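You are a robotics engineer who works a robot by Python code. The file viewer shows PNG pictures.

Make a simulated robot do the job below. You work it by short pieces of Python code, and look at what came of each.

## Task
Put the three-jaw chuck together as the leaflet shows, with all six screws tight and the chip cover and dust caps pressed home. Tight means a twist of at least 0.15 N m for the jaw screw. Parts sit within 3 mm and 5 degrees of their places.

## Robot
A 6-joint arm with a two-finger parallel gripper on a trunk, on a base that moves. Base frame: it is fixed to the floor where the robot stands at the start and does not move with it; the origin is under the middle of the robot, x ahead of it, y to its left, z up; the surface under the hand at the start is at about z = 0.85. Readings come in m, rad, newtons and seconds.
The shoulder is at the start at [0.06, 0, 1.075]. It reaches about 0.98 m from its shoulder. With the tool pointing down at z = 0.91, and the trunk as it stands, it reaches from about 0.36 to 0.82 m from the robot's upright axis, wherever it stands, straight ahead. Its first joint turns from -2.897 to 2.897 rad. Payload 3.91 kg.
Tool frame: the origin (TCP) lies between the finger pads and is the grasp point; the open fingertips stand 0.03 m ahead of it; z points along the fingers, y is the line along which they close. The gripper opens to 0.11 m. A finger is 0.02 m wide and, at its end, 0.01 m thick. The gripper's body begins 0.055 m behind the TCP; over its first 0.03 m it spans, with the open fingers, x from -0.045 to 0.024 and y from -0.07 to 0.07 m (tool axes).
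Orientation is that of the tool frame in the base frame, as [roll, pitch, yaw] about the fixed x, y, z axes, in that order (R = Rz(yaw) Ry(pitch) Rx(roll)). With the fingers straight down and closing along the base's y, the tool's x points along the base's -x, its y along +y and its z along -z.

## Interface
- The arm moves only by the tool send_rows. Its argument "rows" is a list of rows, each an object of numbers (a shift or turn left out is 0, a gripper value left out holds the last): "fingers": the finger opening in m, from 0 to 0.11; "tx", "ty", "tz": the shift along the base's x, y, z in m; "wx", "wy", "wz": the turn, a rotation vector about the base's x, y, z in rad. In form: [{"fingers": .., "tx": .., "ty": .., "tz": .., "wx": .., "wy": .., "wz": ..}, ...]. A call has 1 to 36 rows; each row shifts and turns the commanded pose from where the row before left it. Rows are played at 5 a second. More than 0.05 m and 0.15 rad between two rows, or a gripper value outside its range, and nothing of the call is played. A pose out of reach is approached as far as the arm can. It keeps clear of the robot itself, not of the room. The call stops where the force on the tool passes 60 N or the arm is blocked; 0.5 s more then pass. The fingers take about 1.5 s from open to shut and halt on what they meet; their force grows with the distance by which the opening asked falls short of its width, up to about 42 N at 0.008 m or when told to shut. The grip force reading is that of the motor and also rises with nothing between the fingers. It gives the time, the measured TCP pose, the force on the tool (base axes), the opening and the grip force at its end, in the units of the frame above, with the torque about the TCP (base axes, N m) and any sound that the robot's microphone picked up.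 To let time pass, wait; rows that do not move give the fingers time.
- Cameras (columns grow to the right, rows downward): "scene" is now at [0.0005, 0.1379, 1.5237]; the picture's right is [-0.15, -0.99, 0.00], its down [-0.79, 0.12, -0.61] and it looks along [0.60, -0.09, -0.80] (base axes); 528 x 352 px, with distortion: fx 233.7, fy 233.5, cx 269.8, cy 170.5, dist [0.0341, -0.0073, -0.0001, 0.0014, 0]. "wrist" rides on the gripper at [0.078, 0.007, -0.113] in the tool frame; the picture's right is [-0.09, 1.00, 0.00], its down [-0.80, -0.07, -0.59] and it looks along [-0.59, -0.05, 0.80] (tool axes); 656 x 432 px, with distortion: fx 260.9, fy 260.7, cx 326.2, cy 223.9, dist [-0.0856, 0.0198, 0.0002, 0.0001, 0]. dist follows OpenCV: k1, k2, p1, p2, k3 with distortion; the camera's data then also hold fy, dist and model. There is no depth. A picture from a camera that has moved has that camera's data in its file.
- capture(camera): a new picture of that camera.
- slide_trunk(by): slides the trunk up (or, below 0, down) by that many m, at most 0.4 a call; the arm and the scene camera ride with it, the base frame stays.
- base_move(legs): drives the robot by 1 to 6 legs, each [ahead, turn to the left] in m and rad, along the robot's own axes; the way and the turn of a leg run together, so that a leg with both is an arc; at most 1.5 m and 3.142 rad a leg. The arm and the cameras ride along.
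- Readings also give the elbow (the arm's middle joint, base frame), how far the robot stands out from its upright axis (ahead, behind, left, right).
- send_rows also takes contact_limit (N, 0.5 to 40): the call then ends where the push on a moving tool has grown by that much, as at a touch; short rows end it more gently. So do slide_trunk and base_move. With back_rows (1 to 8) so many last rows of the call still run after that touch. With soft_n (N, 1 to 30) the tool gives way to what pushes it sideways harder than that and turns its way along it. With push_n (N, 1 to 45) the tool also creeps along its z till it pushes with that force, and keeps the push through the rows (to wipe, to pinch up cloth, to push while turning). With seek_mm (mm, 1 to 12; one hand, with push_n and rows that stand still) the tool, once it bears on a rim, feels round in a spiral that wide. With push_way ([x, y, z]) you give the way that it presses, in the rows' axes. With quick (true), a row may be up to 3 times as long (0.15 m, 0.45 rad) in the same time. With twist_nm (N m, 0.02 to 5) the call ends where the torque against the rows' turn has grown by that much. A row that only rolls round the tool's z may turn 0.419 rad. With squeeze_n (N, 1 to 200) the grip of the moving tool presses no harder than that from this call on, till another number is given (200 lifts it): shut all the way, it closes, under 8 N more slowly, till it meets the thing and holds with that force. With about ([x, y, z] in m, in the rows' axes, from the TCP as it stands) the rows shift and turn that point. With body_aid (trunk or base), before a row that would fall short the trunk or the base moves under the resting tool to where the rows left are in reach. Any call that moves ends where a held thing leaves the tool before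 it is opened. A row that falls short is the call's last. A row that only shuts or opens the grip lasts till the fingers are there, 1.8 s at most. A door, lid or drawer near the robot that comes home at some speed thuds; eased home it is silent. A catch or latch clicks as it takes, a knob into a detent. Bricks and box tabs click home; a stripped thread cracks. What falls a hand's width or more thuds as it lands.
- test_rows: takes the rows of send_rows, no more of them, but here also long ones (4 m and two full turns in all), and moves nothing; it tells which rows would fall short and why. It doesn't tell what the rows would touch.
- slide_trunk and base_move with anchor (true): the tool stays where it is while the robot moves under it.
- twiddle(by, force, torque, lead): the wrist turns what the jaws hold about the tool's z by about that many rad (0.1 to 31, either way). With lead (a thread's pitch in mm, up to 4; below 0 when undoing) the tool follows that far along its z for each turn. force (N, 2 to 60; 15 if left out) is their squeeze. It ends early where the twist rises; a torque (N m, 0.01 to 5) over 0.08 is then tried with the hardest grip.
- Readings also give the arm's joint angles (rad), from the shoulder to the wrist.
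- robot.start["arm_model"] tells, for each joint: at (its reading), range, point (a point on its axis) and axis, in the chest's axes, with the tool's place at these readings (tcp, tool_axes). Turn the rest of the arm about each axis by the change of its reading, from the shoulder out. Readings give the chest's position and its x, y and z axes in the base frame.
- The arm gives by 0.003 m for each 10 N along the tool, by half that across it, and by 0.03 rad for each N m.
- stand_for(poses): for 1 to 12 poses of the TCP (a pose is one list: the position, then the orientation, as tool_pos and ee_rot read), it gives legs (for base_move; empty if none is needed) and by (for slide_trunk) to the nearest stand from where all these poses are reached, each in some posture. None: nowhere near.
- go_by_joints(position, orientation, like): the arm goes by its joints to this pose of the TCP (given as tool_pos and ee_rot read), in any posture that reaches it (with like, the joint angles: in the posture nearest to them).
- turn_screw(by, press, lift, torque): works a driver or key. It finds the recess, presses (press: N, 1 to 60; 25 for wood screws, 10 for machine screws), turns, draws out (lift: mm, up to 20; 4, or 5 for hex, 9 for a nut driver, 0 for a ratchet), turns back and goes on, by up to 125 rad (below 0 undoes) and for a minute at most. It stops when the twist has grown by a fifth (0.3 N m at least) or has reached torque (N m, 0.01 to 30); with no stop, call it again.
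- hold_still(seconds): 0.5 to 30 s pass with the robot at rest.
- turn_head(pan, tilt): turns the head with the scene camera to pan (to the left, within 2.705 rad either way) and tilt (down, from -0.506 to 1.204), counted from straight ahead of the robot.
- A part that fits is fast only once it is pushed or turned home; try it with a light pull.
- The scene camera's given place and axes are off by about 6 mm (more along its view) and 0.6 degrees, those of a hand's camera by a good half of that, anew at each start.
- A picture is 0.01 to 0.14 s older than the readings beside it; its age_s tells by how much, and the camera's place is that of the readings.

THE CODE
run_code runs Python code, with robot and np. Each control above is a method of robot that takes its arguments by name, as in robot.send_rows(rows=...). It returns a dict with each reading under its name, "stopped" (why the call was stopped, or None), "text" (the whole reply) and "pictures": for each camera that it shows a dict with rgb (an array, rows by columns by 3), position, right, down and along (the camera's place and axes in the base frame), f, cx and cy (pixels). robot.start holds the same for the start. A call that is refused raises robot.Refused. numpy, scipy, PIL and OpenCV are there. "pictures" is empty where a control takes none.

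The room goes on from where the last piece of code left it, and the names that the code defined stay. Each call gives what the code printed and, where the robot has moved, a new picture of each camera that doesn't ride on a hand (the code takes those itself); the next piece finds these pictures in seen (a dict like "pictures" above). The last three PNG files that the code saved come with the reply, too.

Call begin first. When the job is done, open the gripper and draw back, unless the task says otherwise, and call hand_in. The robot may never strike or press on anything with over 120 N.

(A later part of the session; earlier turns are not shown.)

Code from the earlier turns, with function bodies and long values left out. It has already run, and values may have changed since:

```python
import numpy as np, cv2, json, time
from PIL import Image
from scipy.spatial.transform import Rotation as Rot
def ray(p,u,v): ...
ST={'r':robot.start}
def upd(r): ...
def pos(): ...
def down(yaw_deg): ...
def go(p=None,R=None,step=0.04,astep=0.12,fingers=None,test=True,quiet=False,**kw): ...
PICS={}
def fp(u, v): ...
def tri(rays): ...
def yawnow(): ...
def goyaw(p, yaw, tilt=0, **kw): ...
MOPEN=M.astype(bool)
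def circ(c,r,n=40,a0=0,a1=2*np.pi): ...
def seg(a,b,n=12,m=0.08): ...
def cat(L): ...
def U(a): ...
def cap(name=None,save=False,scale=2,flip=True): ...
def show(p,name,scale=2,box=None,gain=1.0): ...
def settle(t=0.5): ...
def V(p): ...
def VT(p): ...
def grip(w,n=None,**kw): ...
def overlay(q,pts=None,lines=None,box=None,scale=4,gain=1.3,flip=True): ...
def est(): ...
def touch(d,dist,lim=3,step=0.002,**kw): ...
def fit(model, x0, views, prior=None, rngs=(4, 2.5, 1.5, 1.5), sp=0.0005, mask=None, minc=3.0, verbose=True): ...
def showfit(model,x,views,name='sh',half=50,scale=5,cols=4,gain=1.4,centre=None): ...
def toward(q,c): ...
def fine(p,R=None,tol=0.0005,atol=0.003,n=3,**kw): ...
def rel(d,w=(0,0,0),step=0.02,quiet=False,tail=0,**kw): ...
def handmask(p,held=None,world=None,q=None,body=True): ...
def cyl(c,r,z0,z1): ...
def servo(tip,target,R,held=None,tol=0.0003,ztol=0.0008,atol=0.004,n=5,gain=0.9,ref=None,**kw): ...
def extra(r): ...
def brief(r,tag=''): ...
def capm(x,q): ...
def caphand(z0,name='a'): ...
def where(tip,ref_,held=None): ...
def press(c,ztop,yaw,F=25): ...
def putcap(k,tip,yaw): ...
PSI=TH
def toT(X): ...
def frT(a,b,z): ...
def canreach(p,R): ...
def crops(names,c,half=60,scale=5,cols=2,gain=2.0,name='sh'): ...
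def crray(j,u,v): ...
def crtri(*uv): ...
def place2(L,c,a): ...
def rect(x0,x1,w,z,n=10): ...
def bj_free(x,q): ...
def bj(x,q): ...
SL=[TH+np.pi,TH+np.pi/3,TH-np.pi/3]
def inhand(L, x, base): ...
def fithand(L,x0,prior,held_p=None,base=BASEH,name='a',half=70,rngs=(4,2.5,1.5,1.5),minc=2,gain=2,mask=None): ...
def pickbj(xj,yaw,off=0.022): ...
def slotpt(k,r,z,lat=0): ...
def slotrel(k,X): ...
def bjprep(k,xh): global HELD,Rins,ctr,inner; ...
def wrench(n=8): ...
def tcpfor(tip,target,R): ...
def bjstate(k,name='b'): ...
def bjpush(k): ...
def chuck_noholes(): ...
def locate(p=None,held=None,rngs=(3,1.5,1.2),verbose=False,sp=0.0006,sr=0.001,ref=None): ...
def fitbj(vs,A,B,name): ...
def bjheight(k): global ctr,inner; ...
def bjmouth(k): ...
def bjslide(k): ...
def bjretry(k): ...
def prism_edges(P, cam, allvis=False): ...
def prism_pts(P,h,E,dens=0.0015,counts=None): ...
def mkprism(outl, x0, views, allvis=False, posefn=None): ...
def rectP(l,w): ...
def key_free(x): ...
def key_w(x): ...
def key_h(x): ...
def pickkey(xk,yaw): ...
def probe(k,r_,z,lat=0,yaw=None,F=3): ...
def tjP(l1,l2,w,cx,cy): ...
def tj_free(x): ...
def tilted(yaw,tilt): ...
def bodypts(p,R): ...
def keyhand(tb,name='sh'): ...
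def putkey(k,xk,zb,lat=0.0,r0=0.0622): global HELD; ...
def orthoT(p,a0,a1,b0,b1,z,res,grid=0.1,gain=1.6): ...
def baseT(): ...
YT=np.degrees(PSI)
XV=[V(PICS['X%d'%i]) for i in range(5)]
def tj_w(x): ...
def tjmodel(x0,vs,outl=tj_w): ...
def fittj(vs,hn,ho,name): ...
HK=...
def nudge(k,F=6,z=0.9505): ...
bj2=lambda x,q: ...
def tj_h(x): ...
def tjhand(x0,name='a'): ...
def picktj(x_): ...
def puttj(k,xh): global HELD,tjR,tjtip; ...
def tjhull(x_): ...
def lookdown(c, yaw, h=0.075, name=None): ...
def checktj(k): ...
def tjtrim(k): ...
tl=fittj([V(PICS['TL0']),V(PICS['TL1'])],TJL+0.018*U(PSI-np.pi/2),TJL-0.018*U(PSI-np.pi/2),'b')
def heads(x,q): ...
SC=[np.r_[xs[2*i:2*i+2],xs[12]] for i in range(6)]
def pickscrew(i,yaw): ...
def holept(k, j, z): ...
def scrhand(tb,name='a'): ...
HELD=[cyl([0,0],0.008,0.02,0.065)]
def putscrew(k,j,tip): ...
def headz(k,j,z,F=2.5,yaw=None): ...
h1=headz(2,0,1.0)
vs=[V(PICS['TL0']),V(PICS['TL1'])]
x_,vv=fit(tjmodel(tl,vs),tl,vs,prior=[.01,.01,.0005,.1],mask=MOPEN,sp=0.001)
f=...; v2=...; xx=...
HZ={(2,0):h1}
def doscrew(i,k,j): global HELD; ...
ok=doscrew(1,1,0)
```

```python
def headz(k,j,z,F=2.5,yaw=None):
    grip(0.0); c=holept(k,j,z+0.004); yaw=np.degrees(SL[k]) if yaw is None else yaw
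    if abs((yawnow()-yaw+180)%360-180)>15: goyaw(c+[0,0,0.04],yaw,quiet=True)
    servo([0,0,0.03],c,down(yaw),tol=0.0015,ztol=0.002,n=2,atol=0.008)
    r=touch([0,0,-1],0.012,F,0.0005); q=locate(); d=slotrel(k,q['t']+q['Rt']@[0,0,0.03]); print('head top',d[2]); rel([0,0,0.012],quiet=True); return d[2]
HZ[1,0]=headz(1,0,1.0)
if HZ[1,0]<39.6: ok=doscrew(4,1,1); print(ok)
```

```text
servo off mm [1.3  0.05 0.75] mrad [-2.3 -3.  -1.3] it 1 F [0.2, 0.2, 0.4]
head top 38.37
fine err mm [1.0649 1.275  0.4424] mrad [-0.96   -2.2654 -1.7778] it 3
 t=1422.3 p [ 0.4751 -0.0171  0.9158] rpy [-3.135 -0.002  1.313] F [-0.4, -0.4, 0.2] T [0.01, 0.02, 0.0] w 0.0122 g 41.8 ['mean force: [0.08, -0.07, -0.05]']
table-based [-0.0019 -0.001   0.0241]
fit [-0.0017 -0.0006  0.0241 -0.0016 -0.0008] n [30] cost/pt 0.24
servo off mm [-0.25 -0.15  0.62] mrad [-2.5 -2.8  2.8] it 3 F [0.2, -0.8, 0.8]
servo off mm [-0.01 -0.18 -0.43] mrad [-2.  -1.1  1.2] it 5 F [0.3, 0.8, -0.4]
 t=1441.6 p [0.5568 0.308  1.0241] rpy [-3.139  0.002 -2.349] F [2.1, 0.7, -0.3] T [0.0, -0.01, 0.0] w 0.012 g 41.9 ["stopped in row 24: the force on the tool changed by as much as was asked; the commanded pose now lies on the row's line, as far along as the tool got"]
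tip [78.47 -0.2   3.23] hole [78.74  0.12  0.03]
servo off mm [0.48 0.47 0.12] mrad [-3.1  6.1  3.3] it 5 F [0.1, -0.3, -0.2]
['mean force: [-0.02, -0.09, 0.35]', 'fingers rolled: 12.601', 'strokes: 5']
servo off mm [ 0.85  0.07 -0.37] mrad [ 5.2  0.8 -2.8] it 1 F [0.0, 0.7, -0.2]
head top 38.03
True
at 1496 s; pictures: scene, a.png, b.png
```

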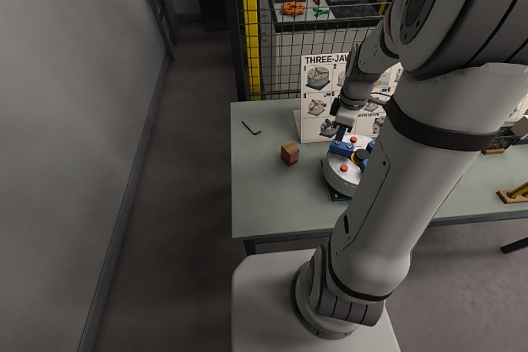

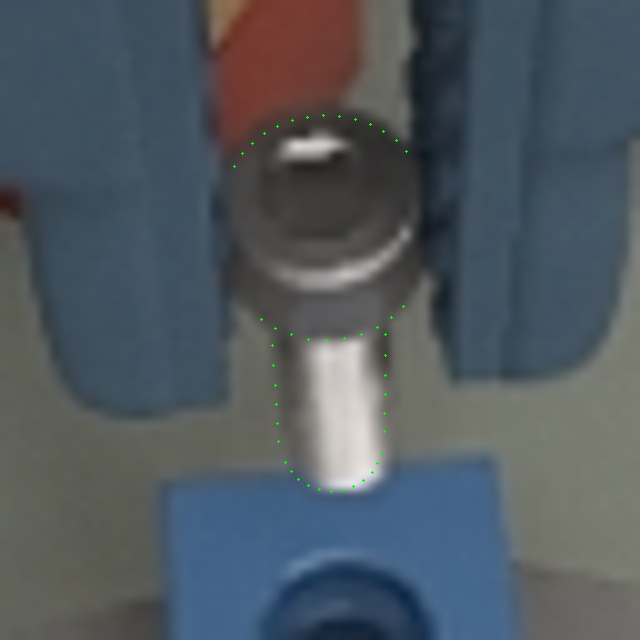

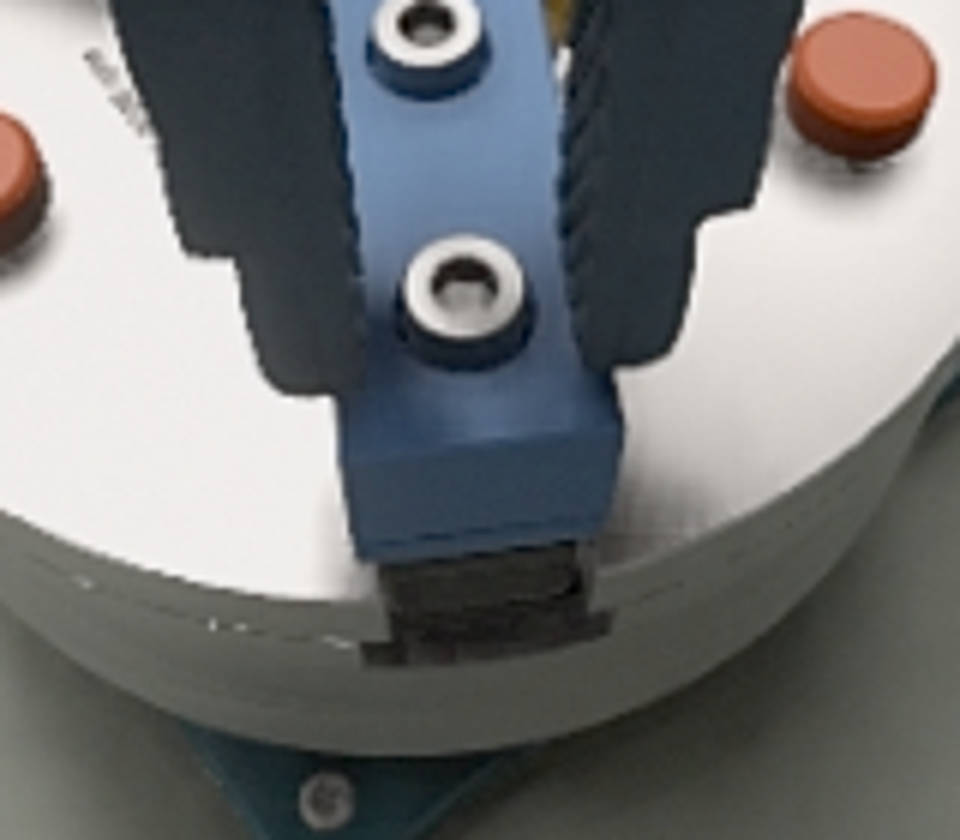

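```python
ok=doscrew(2,0,0); print(ok)
if ok: ok=doscrew(5,0,1); print(ok)
```

```text
fine err mm [ 0.0579  0.3058 -0.4094] mrad [ 1.749   1.4753 -0.6555] it 2
 t=1504.2 p [ 0.4133 -0.053   0.9152] rpy [-3.14   0.001  1.315] F [0.3, 0.5, 0.0] T [0.02, -0.03, 0.05] w 0.0121 g 42.1 ['mean force: [0.16, 0.0, -0.11]']
table-based [-0.0005  0.0001  0.0227]
fit [-0.0001 -0.0002  0.0226  0.0003 -0.0003] n [44] cost/pt 0.13
servo off mm [-0.16  0.17 -0.27] mrad [-0.5  0.7  0.5] it 1 F [-0.2, 0.1, 0.0]
servo off mm [0.19 0.16 0.63] mrad [-0.  -0.4  0.5] it 5 F [0.1, 0.3, -0.1]
 t=1520.6 p [0.4598 0.2648 1.0226] rpy [-3.141  0.    -0.257] F [-1.3, 1.7, 0.9] T [0.02, 0.01, -0.01] w 0.012 g 42.1 ["stopped in row 26: the force on the tool changed by as much as was asked; the commanded pose now lies on the row's line, as far along as the tool got"]
tip [44.01 -0.23  3.18] hole [43.7   0.32  0.03]
servo off mm [-0.15  0.2   0.17] mrad [ 0.2 -0.1  0.3] it 3 F [-0.1, 0.2, 0.0]
['mean force: [-0.05, 0.14, -0.07]', 'fingers rolled: 12.601', 'strokes: 6']
servo off mm [-0.24  1.09  0.7 ] mrad [-3.9  0.1  3.4] it 1 F [-0.6, 0.1, -0.8]
head top 38.31
True
fine err mm [-0.4658 -0.4196  1.6143] mrad [ 2.3692 -2.6548  0.7126] it 3
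 t=1595.0 p [ 0.461  -0.0669  0.9168] rpy [ 3.14  -0.003  1.316] F [-0.2, 0.0, 0.0] T [0.04, -0.03, 0.02] w 0.012 g 41.9 ['mean force: [0.0, -0.18, -0.28]']
table-based [ 0.0006 -0.0001  0.0242]
fit [ 0.0004 -0.0002  0.024   0.0005 -0.0003] n [45] cost/pt 0.17
servo off mm [ 0.4   0.07 -0.07] mrad [-1.5  0.8 -2.9] it 1 F [-0.5, -0.4, -1.3]
servo off mm [0.3  0.02 0.26] mrad [-0.9 -0.  -2.9] it 2 F [-0.2, -0.4, 0.5]
 t=1610.4 p [0.4259 0.2753 1.0242] rpy [ 3.141 -0.001 -0.259] F [0.3, -0.3, 0.4] T [0.01, 0.01, 0.01] w 0.012 g 41.5 ["stopped in row 27: the force on the tool changed by as much as was asked; the commanded pose now lies on the row's line, as far along as the tool got"]
tip [79.94 -0.48  3.06] hole [79.7   0.32  0.03]
servo off mm [0.16 0.19 0.08] mrad [-2.3 -1.5 -2.8] it 5 F [-0.3, 0.2, 0.3]
['mean force: [-0.08, -0.17, 0.35]', 'fingers rolled: 12.601', 'strokes: 6']
servo off mm [ 0.2   0.12 -0.81] mrad [ 4.   1.7 -4.2] it 1 F [0.0, 0.1, 0.4]
head top 38.36
True
at 1678 s; pictures: scene, a.png, b.png
```

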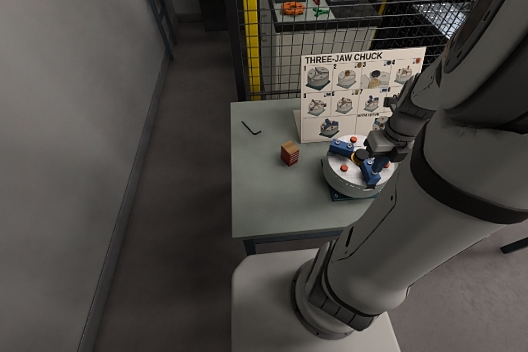

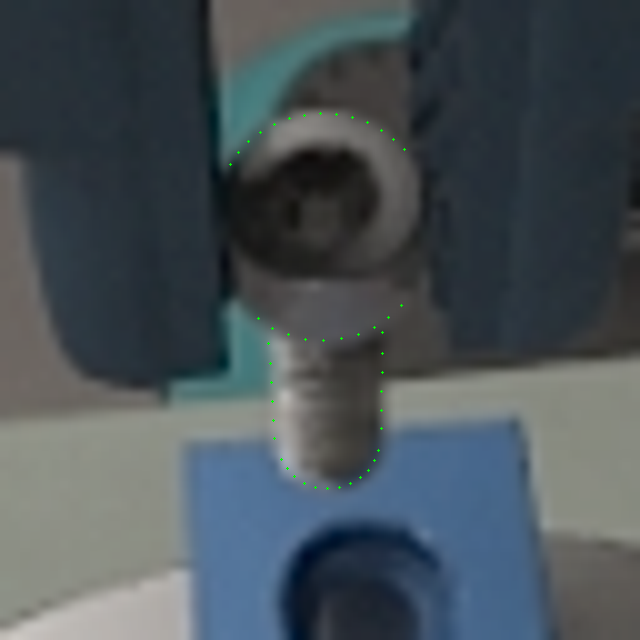

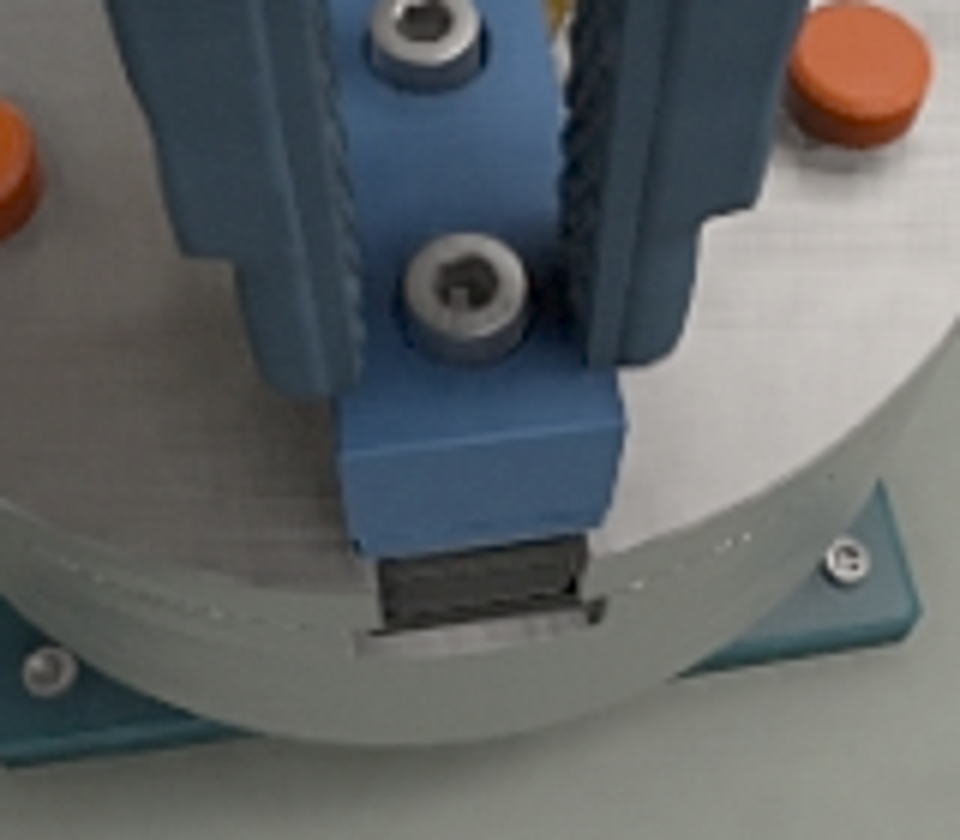

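```python
def rod(a,b,q,r_,n):
    X,T=seg(a,b,n,0.05); v=X-q['position']; s=np.cross(T,v); s/=np.linalg.norm(s,axis=1)[:,None]
    return [(X+r_*s,T),(X-r_*s,T)]
def endcap(a,d,q,r_):
    v=a-q['position']; v/=np.linalg.norm(v); s=np.cross(d,v); s/=np.linalg.norm(s); u=np.cross(s,d); u*=-np.sign(u@v)*np.sign(d@v+1e-9)*-1
    # silhouette of the end face: the rim point that lies furthest along d in the picture
    dd=d-v*(d@v); u=u*np.sign(u@dd+1e-12)
    return seg(a+0.85*r_*u-0.4*r_*s,a+0.85*r_*u+0.4*r_*s,3,0)
def hexkey(c,d1,d2,l1,l2,q,r_=0.0032,s0=0.012):
    return cat(rod(c+s0*d1,c+l1*d1,q,r_,24)+rod(c+0.011*d2,c+l2*d2,q,r_,8)+[endcap(c+l1*d1,d1,q,r_),endcap(c+l2*d2,d2,q,r_)])
def hk_flat(x,q): return hexkey(np.array([x[0],x[1],0.853]),U(x[2]),U(x[2]-np.pi/2),x[3],x[4],q,x[5])
tipw=HK[0][0]; d=U(PSI+np.radians(29)); c0=tipw-0.09*d
vs=[XV[i] for i in (0,2,3,4)]
hk,vv=fit(hk_flat,[c0[0],c0[1],PSI+np.radians(29),0.09,0.031,0.0032],vs,prior=[.005,.005,.1,.005,.005,.0005],rngs=(5,3,2,1.5,1.5),sp=0.001,mask=MOPEN); showfit(hk_flat,hk,vv,'sh',half=65,scale=5,cols=2,gain=2)
print(np.degrees(hk[2]-PSI),toT([hk[0],hk[1],0]))
grip(0.022); go(pos()+[0,0,0.06],quiet=True)
goyaw(frT(0.5,0.6,1.1),YT-120,quiet=True); print(ST['r']['joint angles'])
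yk=np.degrees(hk[2])-180; Rp=tilted(yk,-42); corner=np.array([-0.01,0,0.03])
G=np.array([hk[0],hk[1],0.8506])+0.024*U(hk[2]); Pp=tcpfor(corner,G,Rp)
print(canreach(Pp+[0,0,0.1],Rp)); print(canreach(Pp,Rp)); print(toT(Pp), toT(Pp+Rp.apply([0,0,-0.2])))
```

```text
fit [0.813  0.4986 0.2583 0.0915 0.0322 0.0032] n [70, 69, 70, 70] cost/pt 0.04
29.495828473234276 [0.6599 0.6886 0.    ]
[-0.106, 0.14, 0.0, 1.981, -0.005, 1.018, 2.194]
every row is in reach
every row is in reach
[0.6698 0.6942 0.8796] [0.5533 0.6283 1.0282]
at 1683 s; pictures: scene, sh.png
```

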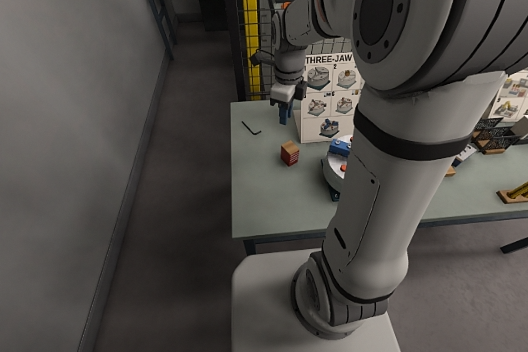

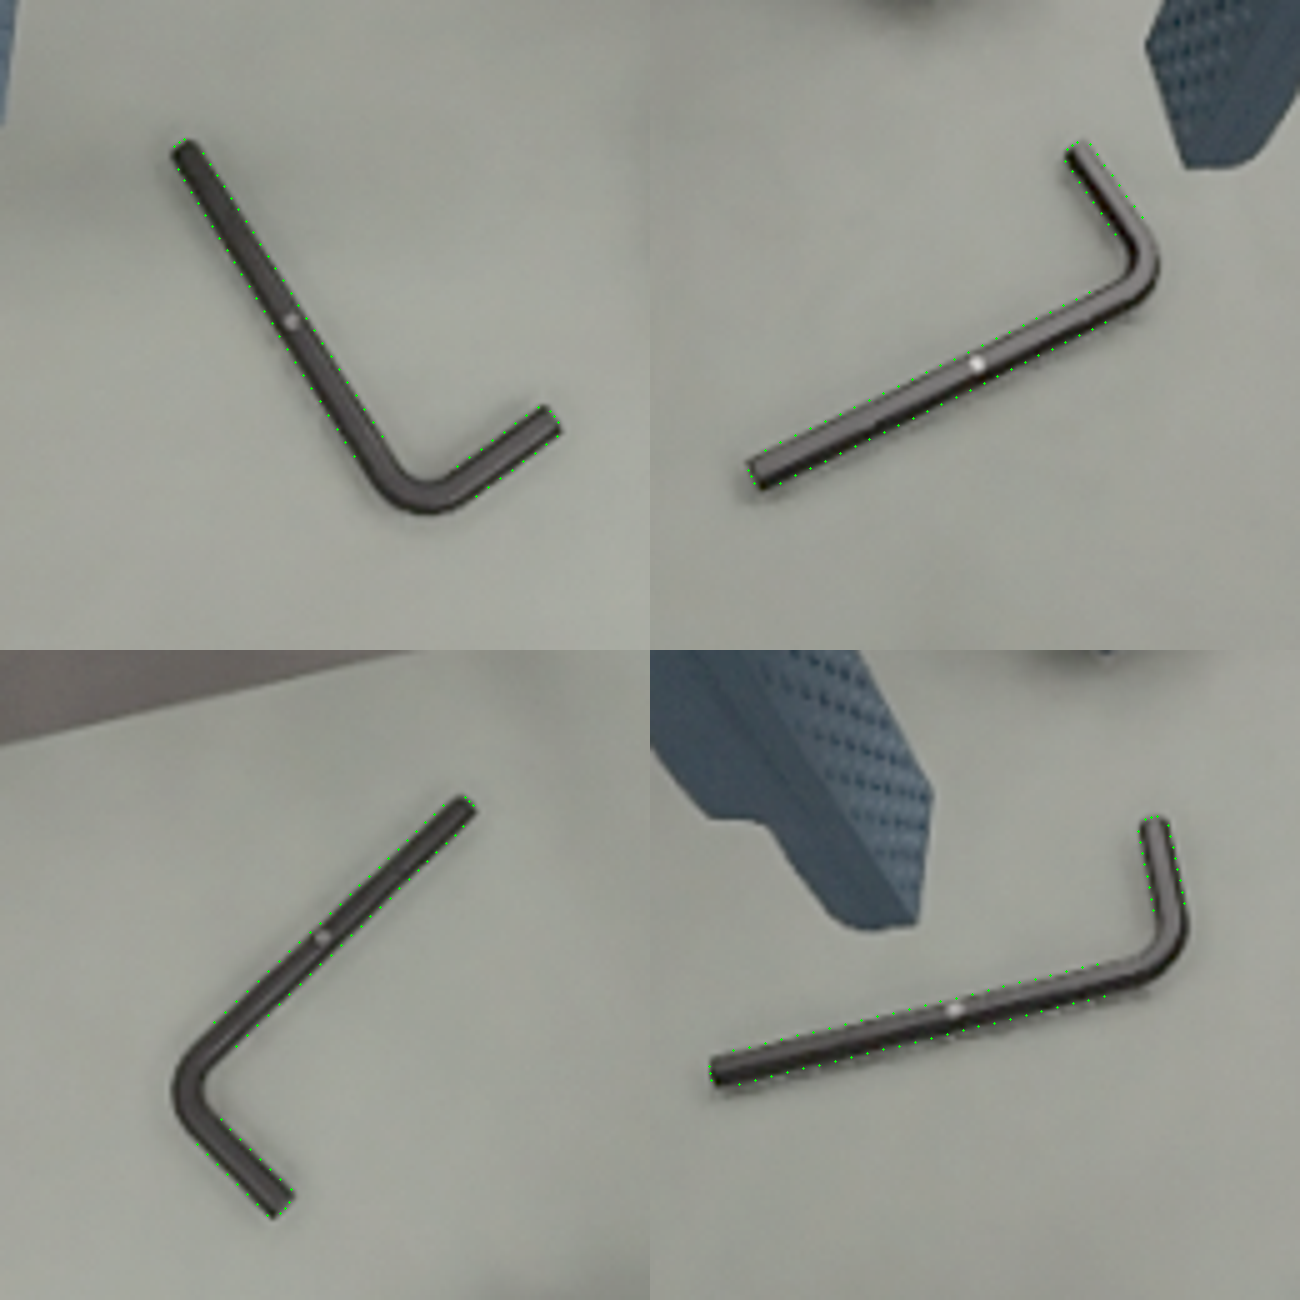

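```python
toy=[tri([ray(V(PICS['S1']),*fp(*a_)),ray(V(PICS['S2']),*fp(*b_))])[0] for a_,b_ in [((305,497),(652,432)),((247,521),(607,459)),((262,585),(645,514)),((323,555),(694,483))]]
for t_ in toy: print(toT(t_))
assert max(t_[2] for t_ in toy)<0.93
go(Pp+[0,0,0.12],Rp,quiet=True); print(ST['r']['joint angles'])
go(Pp+[0,0,0.03],Rp,quiet=True); go(Pp+[0,0,0.012],Rp,quiet=True,contact_limit=4); fine(Pp+[0,0,0.008],Rp,n=2,tol=0.0008,atol=0.006)
r=touch([0,0,-1],0.014,2.5,0.0005); brief(r); t,Rm=est(); print(t+Rm@corner-G)
p=cap('hk0'); show(p,'a',4,(200,170,460,400),2)
```

```text
[0.5565 0.5649 0.9162]
[0.5372 0.5993 0.9179]
[0.4925 0.5751 0.9147]
[0.5114 0.5391 0.916 ]
[-0.147, 0.476, 0.0, 1.972, 1.593, 0.251, 1.262]
fine err mm [0.3777 0.2637 0.3336] mrad [-0.6006  1.9293 -0.4552] it 2
 t=1693.9 p [0.8234 0.502  0.8788] rpy [-3.14  -0.732  0.259] F [0.3, -0.1, 1.5] T [-0.01, -0.03, 0.03] w 0.0218 g 0.1 ["stopped in row 19: the force on the tool changed by as much as was asked; the commanded pose now lies on the row's line, as far along as the tool got"]
[-0.0004  0.0005 -0.0013]
at 1694 s; pictures: scene, a.png
```

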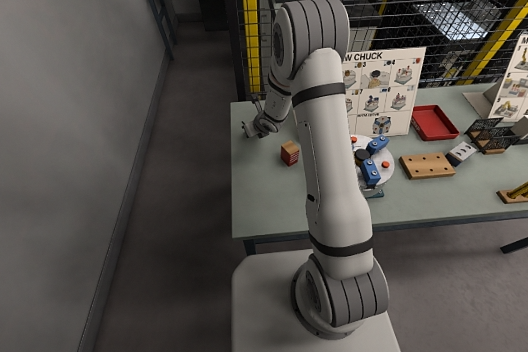

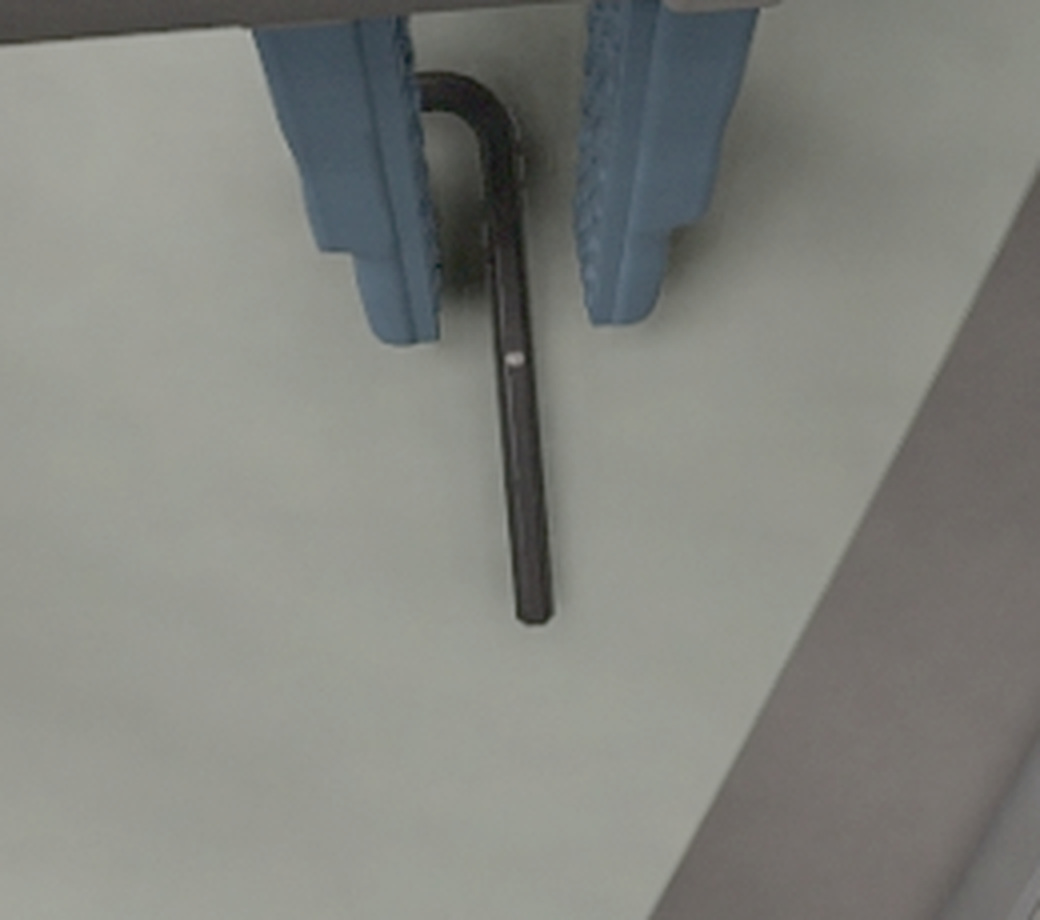

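```python
r=grip(0.0,3); brief(r); PICKPOSE=est(); p=cap('hk1'); 
rel([0,0,0.015],step=0.003,quiet=True); r=settle(); brief(r); p2=cap('hk2')
S=Image.new('RGB',(1280,920)); S.paste(show(p,None,4,(250,170,410,400),2),(0,0)); S.paste(show(p2,None,4,(250,170,410,400),2),(640,0)); S.save('a.png')
```

```text
t=1695.2 p [0.8234 0.5019 0.8788] rpy [-3.14  -0.732  0.259] F [-0.8, -0.3, 2.1] T [-0.01, 0.0, 0.02] w 0.0057 g 42.4 ['mean force: [-0.4, -0.24, 1.11]']
 t=1697.1 p [0.8227 0.5035 0.8943] rpy [-3.141 -0.732  0.259] F [0.5, -1.1, -0.3] T [0.03, 0.06, -0.03] w 0.0057 g 42.3 ['mean force: [0.47, 0.03, -0.06]']
at 1697 s; pictures: scene, a.png
```

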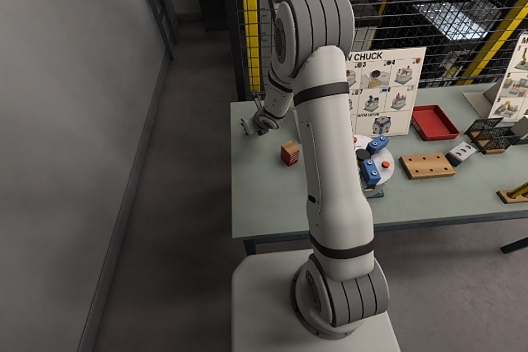

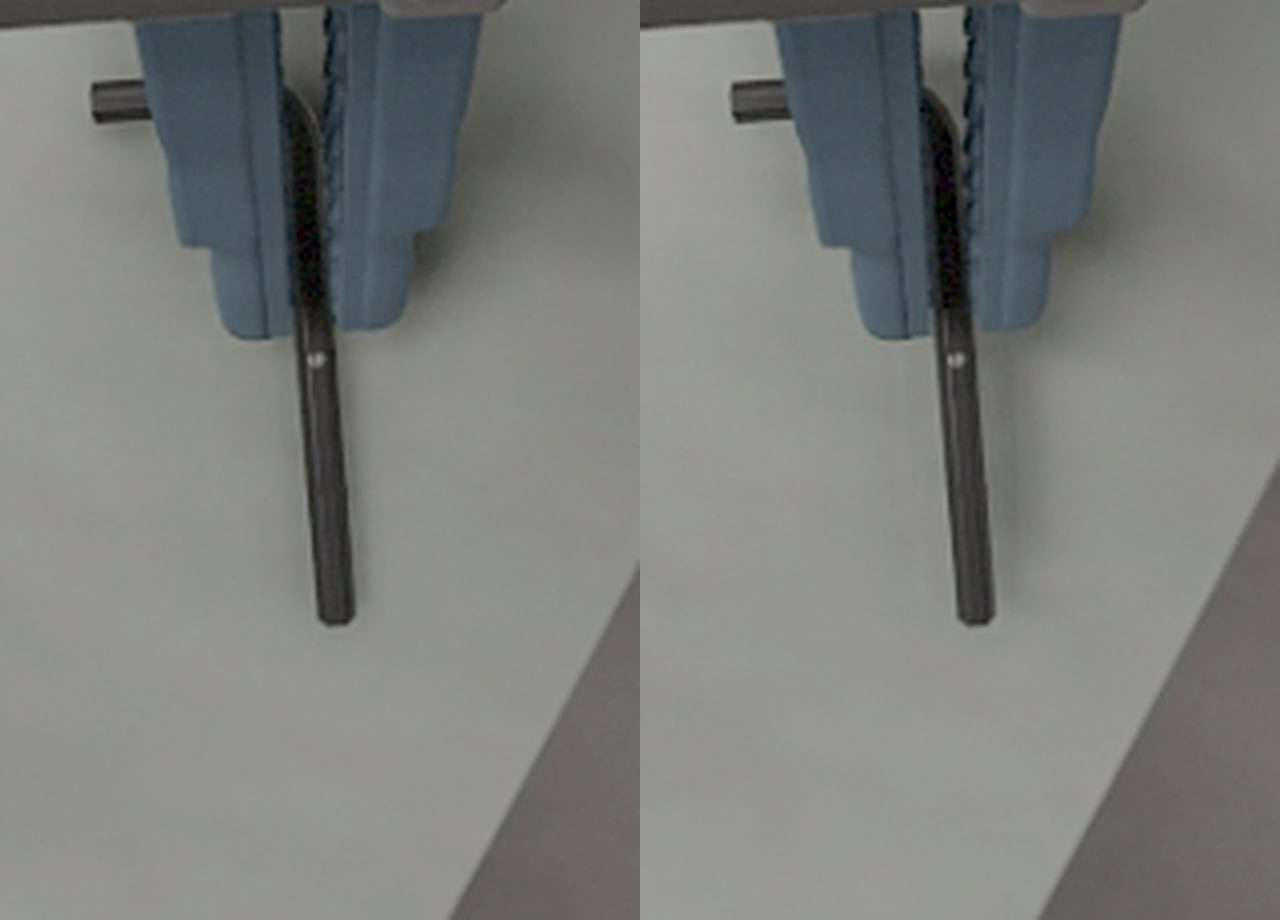

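```python
t,Rm=PICKPOSE; cH=Rm.T@(np.array([hk[0],hk[1],0.853])-t); d1H=Rm.T@U(hk[2]); d2H=Rm.T@U(hk[2]-np.pi/2); print(cH,d1H,d2H)
L1_,L2_=hk[3],hk[4]
def hk_hand(x,q):
    R=Rot.from_rotvec(x[3:6]); g=cH+0.024*d1H; c=g+x[:3]-0.024*R.apply(d1H); d1=R.apply(d1H); d2=R.apply(d2H)
    return cat(rod(c+0.045*d1,c+L1_*d1,q,0.0032,20)+rod(c+0.024*d2,c+L2_*d2,q,0.0032,4)+[endcap(c+L1_*d1,d1,q,0.0032),endcap(c+L2_*d2,d2,q,0.0032)])
qt=VT(p2); xx,_=fit(hk_hand,np.zeros(6),[qt],prior=[.0007,.001,.0007,.01,.003,.01],sp=1e-6); showfit(hk_hand,xx,[qt],'a',half=90,scale=5,gain=2)
R_=Rot.from_rotvec(xx[3:6]); d1K=R_.apply(d1H); d2K=R_.apply(d2H); cK=cH+0.024*d1H+xx[:3]-0.024*d1K; tipK=cK+L1_*d1K; print(cK,d1K,d2K,tipK)
go(Pp+[0,0,0.12],Rp,quiet=True); print(ST['r']['joint angles'])
go(frT(0.5,0.6,1.12),down(YT-120),quiet=True); print(ST['r']['joint angles'])
goyaw(frT(0.4,0.2,1.12),YT-45,quiet=True); print(ST['r']['joint angles'])
HH=SC[2].copy(); HH[2]=0.8705
def Rkey(dirw,yawT):
    # orientation that puts the key's long leg along dirw, starting from a tool tilted toward yawT
    R0=tilted(YT+yawT,48); a=R0.apply(d1K); ax=np.cross(a,dirw); return Rot.from_rotvec(ax/np.linalg.norm(ax)*np.arcsin(np.linalg.norm(ax)))*R0
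Ri=Rkey(np.array([0,0,-1.]),-45); Pi=tcpfor(tipK,HH+[0,0,0.03],Ri); print(toT(Pi),canreach(Pi,Ri))
go(Pi+[0,0,0.06],Ri,quiet=True); go(Pi,Ri,quiet=True); settle(); p=cap('hk3'); print(ST['r']['joint angles'])
overlay(V(p),lines=[circ(np.r_[c[:2],0.8705],0.0048,20)[0] for c in SC],box=(200,200,460,432),scale=5,gain=1.4).save('b.png')
```

```text
[-0.0252  0.0004  0.0114] [0.7435 0.0001 0.6687] [ 0.0003  1.     -0.0005]
fit [-0.0005 -0.0009  0.0004  0.0008 -0.0006 -0.0009] n [54] cost/pt 0.05
[-0.0257 -0.0005  0.0118] [ 0.7431 -0.001   0.6692] [0.0011 1.     0.0003] [ 0.0423 -0.0006  0.073 ]
[-0.15, 0.478, 0.0, 1.97, 1.585, 0.243, 1.276]
[-0.105, 0.126, 0.0, 1.941, 0.003, 1.07, 2.194]
[0.827, 0.246, 0.0, 1.775, 0.0, 1.115, -0.049]
[0.3953 0.071  0.9808] every row is in reach
TEST would fall short: row 6 (row 6: the arm can't take that pose from this posture; short by 0.02 m and 0.105 rad; another posture of the arm reaches the last pose; with body_aid the robot looks for a place from which the rows are in reach)
Traceback (most recent call last):
  File "code109", line 17, in <module>
    go(Pi+[0,0,0.06],Ri,quiet=True); go(Pi,Ri,quiet=True); settle(); p=cap('hk3'); print(ST['r']['joint angles'])
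    ~~^^^^^^^^^^^^^^^^^^^^^^^^^^^^^
  File "code4", line 10, in go
    print('TEST',t['text']); raise RuntimeError('would fall short')
                             ^^^^^^^^^^^^^^^^^^^^^^^^^^^^^^^^^^^^^^
RuntimeError: would fall short
at 1704 s; pictures: scene, a.png
```

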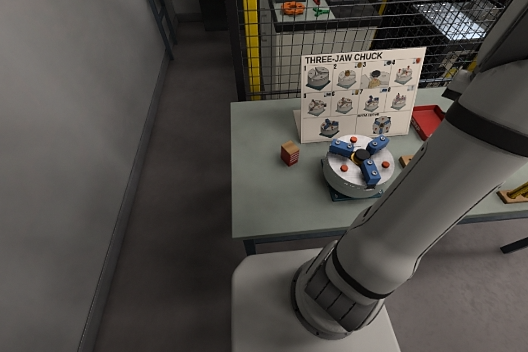

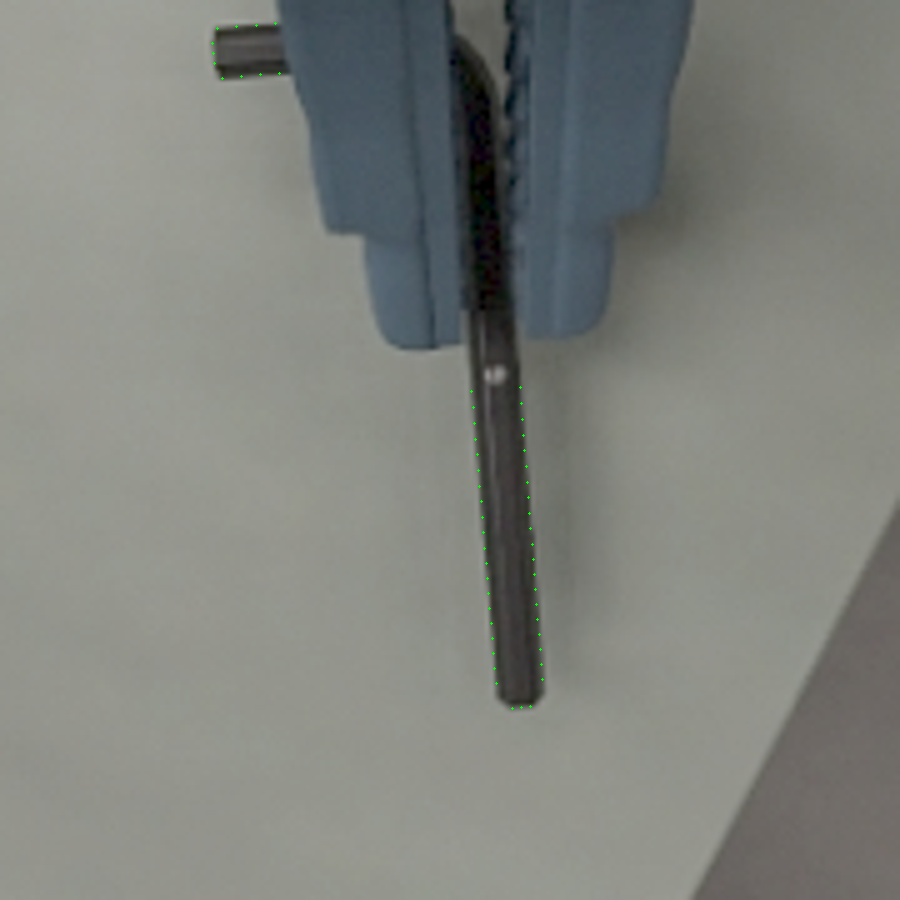

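```python
Ri=Rkey(np.array([0,0,-1.]),-2); Pi=tcpfor(tipK,HH+[0,0,0.03],Ri); print(toT(Pi),canreach(Pi,Ri))
goyaw(frT(0.39,0.07,1.1),YT-2,quiet=True)
go(Pi+[0,0,0.06],Ri,quiet=True); go(Pi,Ri,quiet=True); settle(); p=cap('hk3'); print(ST['r']['joint angles'])
overlay(V(p),lines=[circ(np.r_[c[:2],0.8705],0.0048,20)[0] for c in SC],box=(200,200,460,432),scale=5,gain=1.4).save('b.png')
xx2,_=fit(hk_hand,xx,[VT(p)],prior=[.0007,.001,.0007,.01,.01,.01],sp=1e-6)
```

```text
[0.3874 0.0537 0.9808] every row is in reach
[1.248, 0.609, 0.0, 1.85, 1.264, 0.826, -2.204]
fit [ 0.     -0.001   0.0001 -0.0026  0.0088  0.0031] n [52] cost/pt 0.09
at 1709 s; pictures: scene, b.png
```

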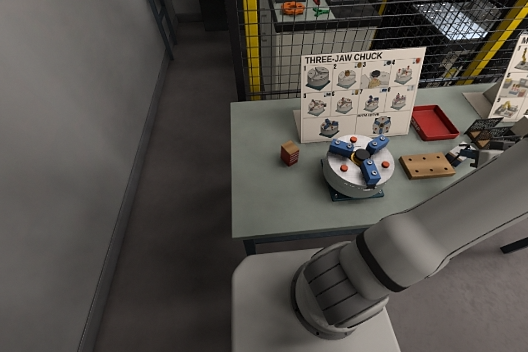

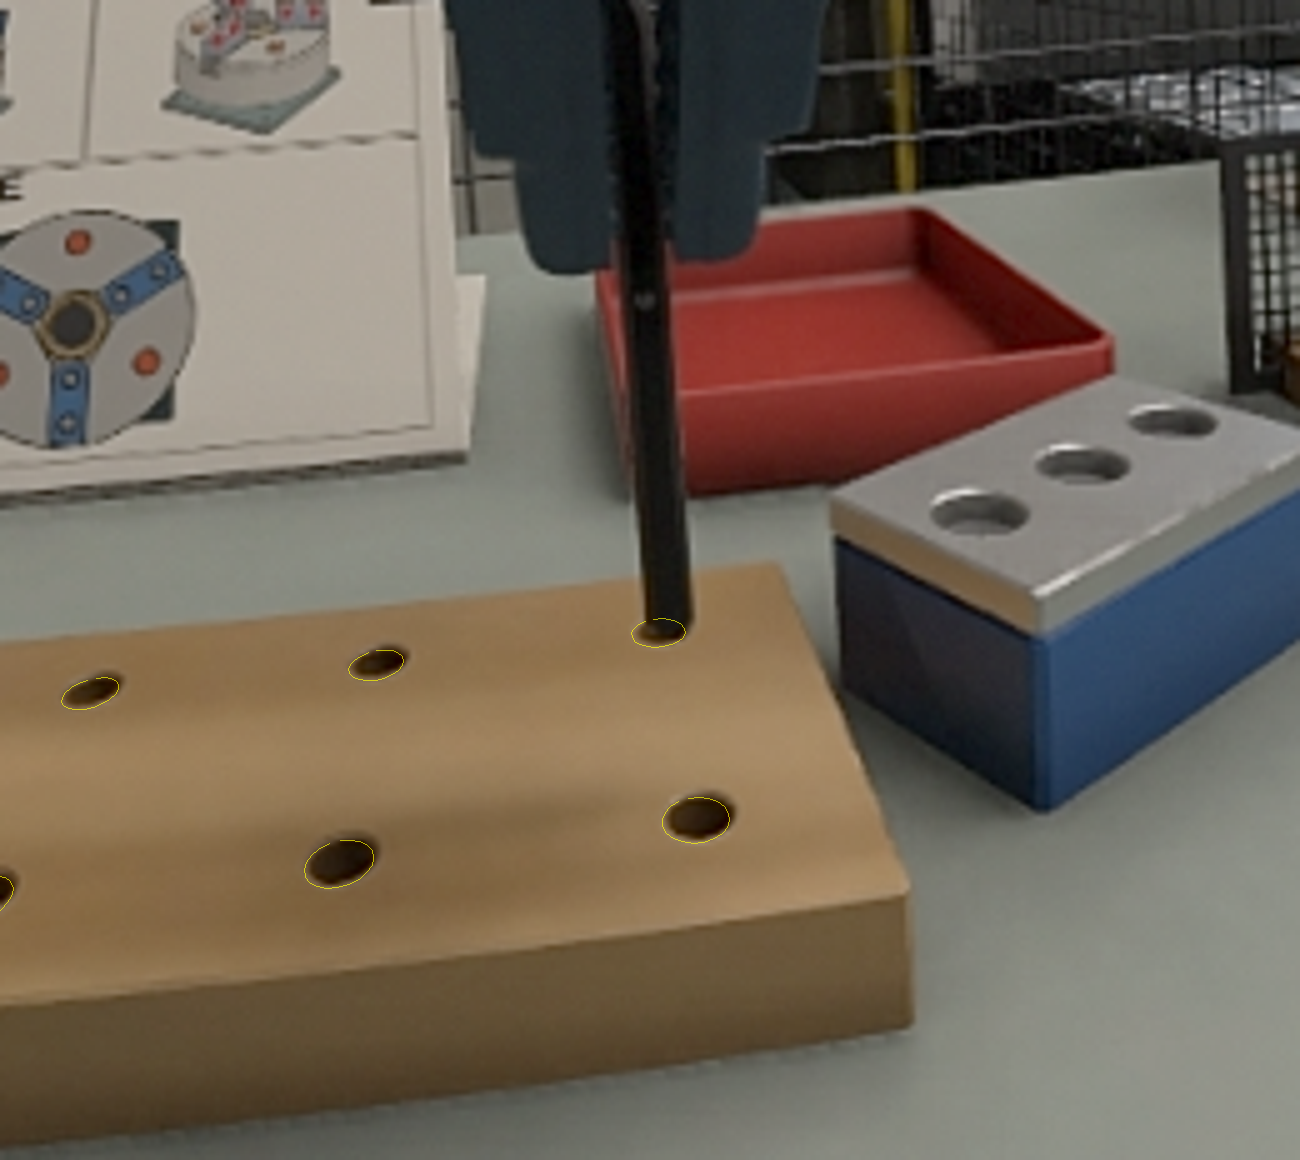

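```python
def locate_block(p=None):
    p=cap() if p is None else p; q0=V(p)
    def f(x,q): return cat([circ(np.r_[c[:2],0.8705],0.0046,14) for c in SC])
    x_,vv=fit(f,[0.0],[q0],sp=0.0008,rngs=(2.5,1.5,1.5),verbose=False,mask=handmask(p,[np.vstack([cK+[0,s,0] for s in(-.005,.005)]+[tipK+0.004*d1K+[0,s,0] for s in(-.005,.005)])]))
    q=vv[0]; q['t']=q0['t']+q['position']-q0['position']; return q
go(tcpfor(tipK,HH+[0,0,0.004],Ri),Ri,quiet=True,step=0.01)
for i in range(5):
    q=locate_block(); e=HH+[0,0,0.003]-(q['t']+q['Rt']@tipK); print(e*1000)
    if np.linalg.norm(e[:2])<0.0006: break
    rel(0.8*e,quiet=True,tail=1)
r=touch([0,0,-1],0.024,2,0.0007); brief(r); q=locate_block(); print((q['t']+q['Rt']@tipK-HH)*1000)
overlay(q,box=(200,200,460,432),scale=5,gain=1.4).save('b.png')
```

```text
[ 0.0141 -0.2095 -3.3251]
 t=1716.3 p [ 0.39   -0.0468  0.9359] rpy [3.141 0.836 2.845] F [0.1, 0.0, 1.9] T [-0.05, -0.03, -0.01] w 0.0057 g 42.0 ["stopped in row 29: the force on the tool changed by as much as was asked; the commanded pose now lies on the row's line, as far along as the tool got"]
[  0.5125  -0.0256 -15.8488]
at 1716 s; pictures: scene, b.png
```

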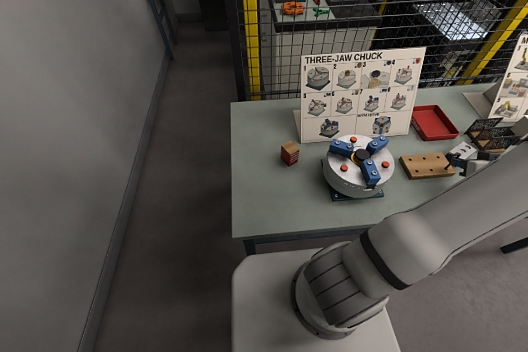

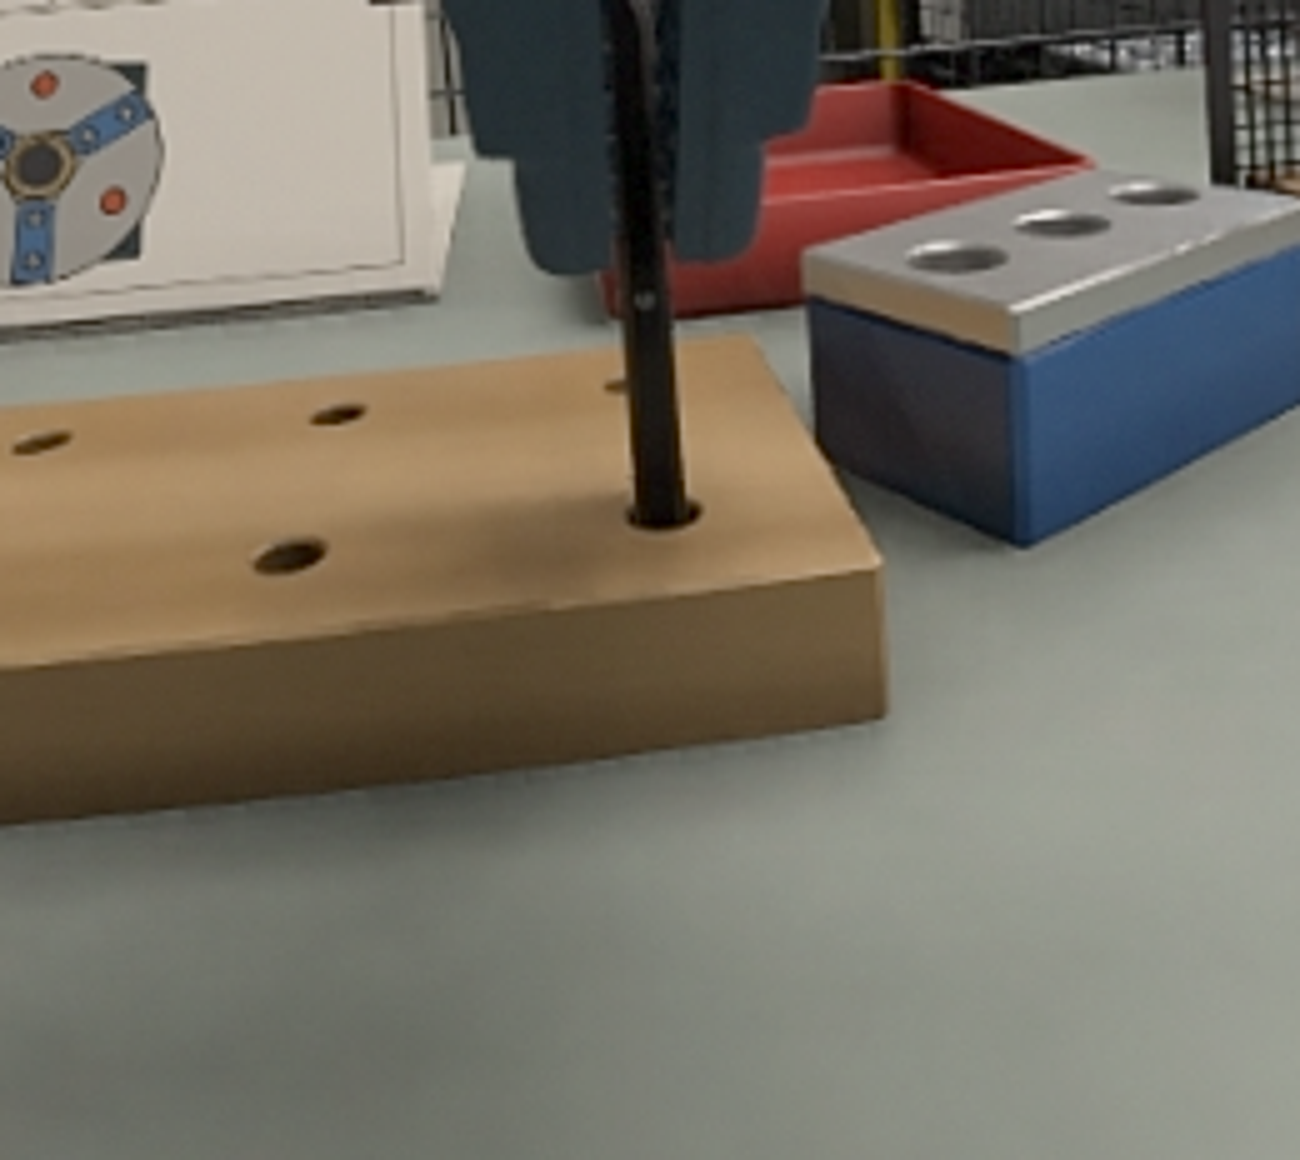

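```python
INSPOSE=est()
for w in (0.010,0.014,0.018,0.023,0.028,0.034,0.044): r=grip(w,1); 
r=settle(1.5); brief(r); p=cap('hk4'); show(p,'b',5,(200,160,460,360),1.6)
```

```text
t=1724.0 p [ 0.3902 -0.0472  0.9355] rpy [3.14  0.834 2.844] F [-0.2, 0.4, 0.5] T [-0.01, -0.01, -0.02] w 0.0439 g 0.0 ['mean force: [0.07, 0.28, -0.05]']
at 1724 s; pictures: scene, b.png
```

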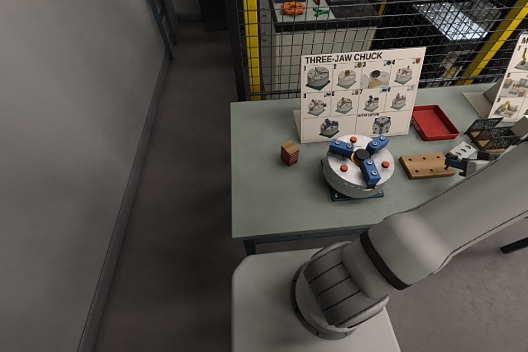

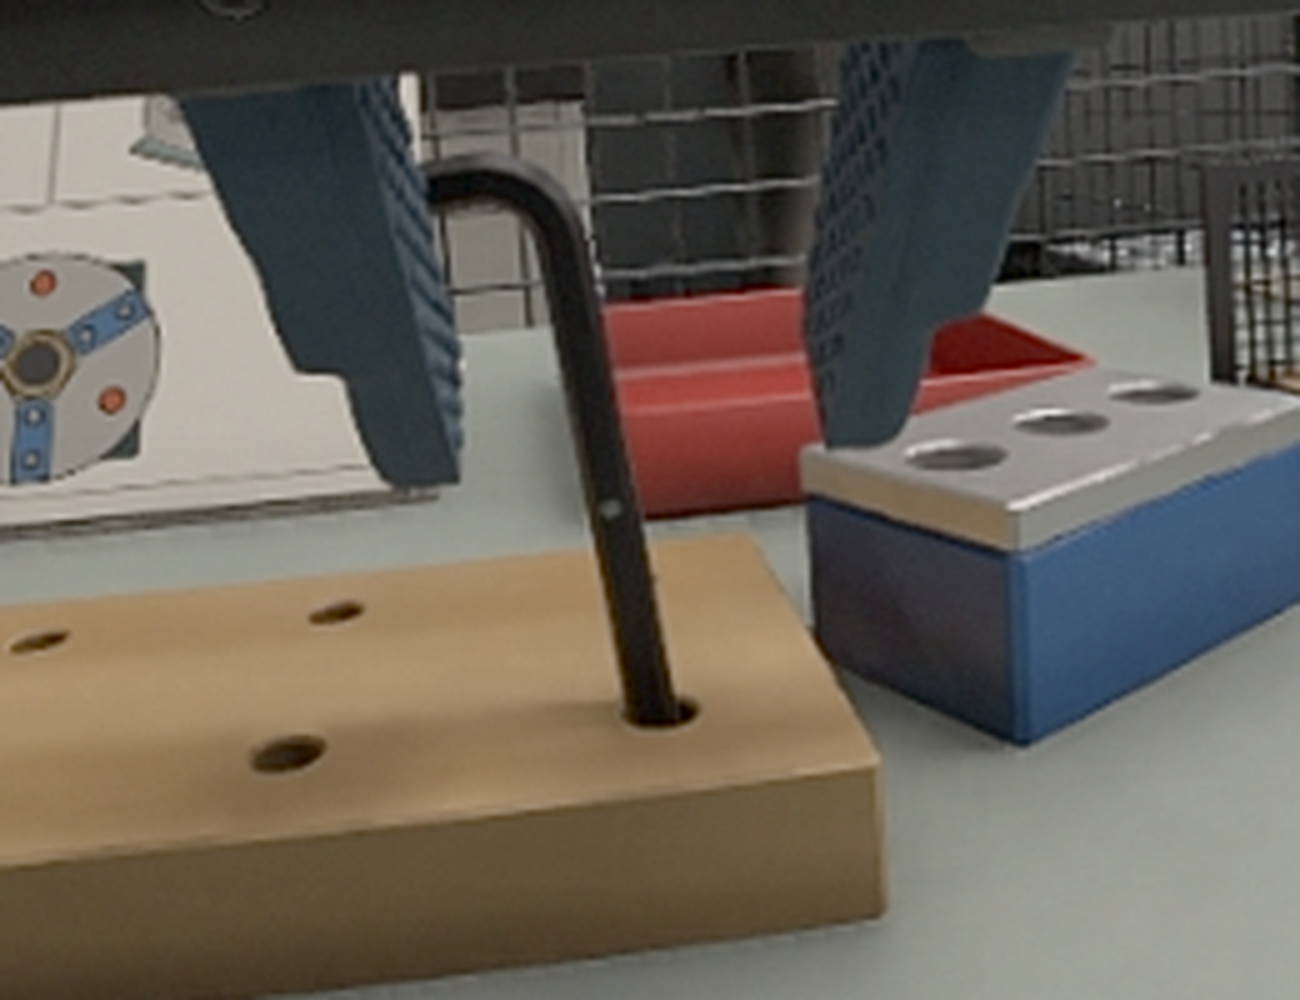

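```python
rel(-0.03*U(PSI+np.radians(-2))+[0,0,0.012],quiet=True,step=0.01); grip(0.11); settle(); cap('Z0')
rel(-0.02*U(PSI)+[0,0,0.06],quiet=True); settle(); cap('Z1')
go(frT(0.39,0.06,1.05),down(YT),quiet=True); go(frT(0.405,0.06,1.02),down(YT),quiet=True); settle(); cap('Z2')
goyaw(frT(0.413,0.04,1.02),YT+88,quiet=True); settle(); cap('Z3')
goyaw(frT(0.413,0.03,1.01),YT+88,20,quiet=True); settle(); cap('Z4')
crops(['Z0','Z1','Z2','Z3','Z4'],HH+[0,0,0.04]+0.01*U(PSI+np.pi/2),half=65,scale=4,cols=3,gain=1.8)
```

```text
at 1737 s; pictures: scene, sh.png
```

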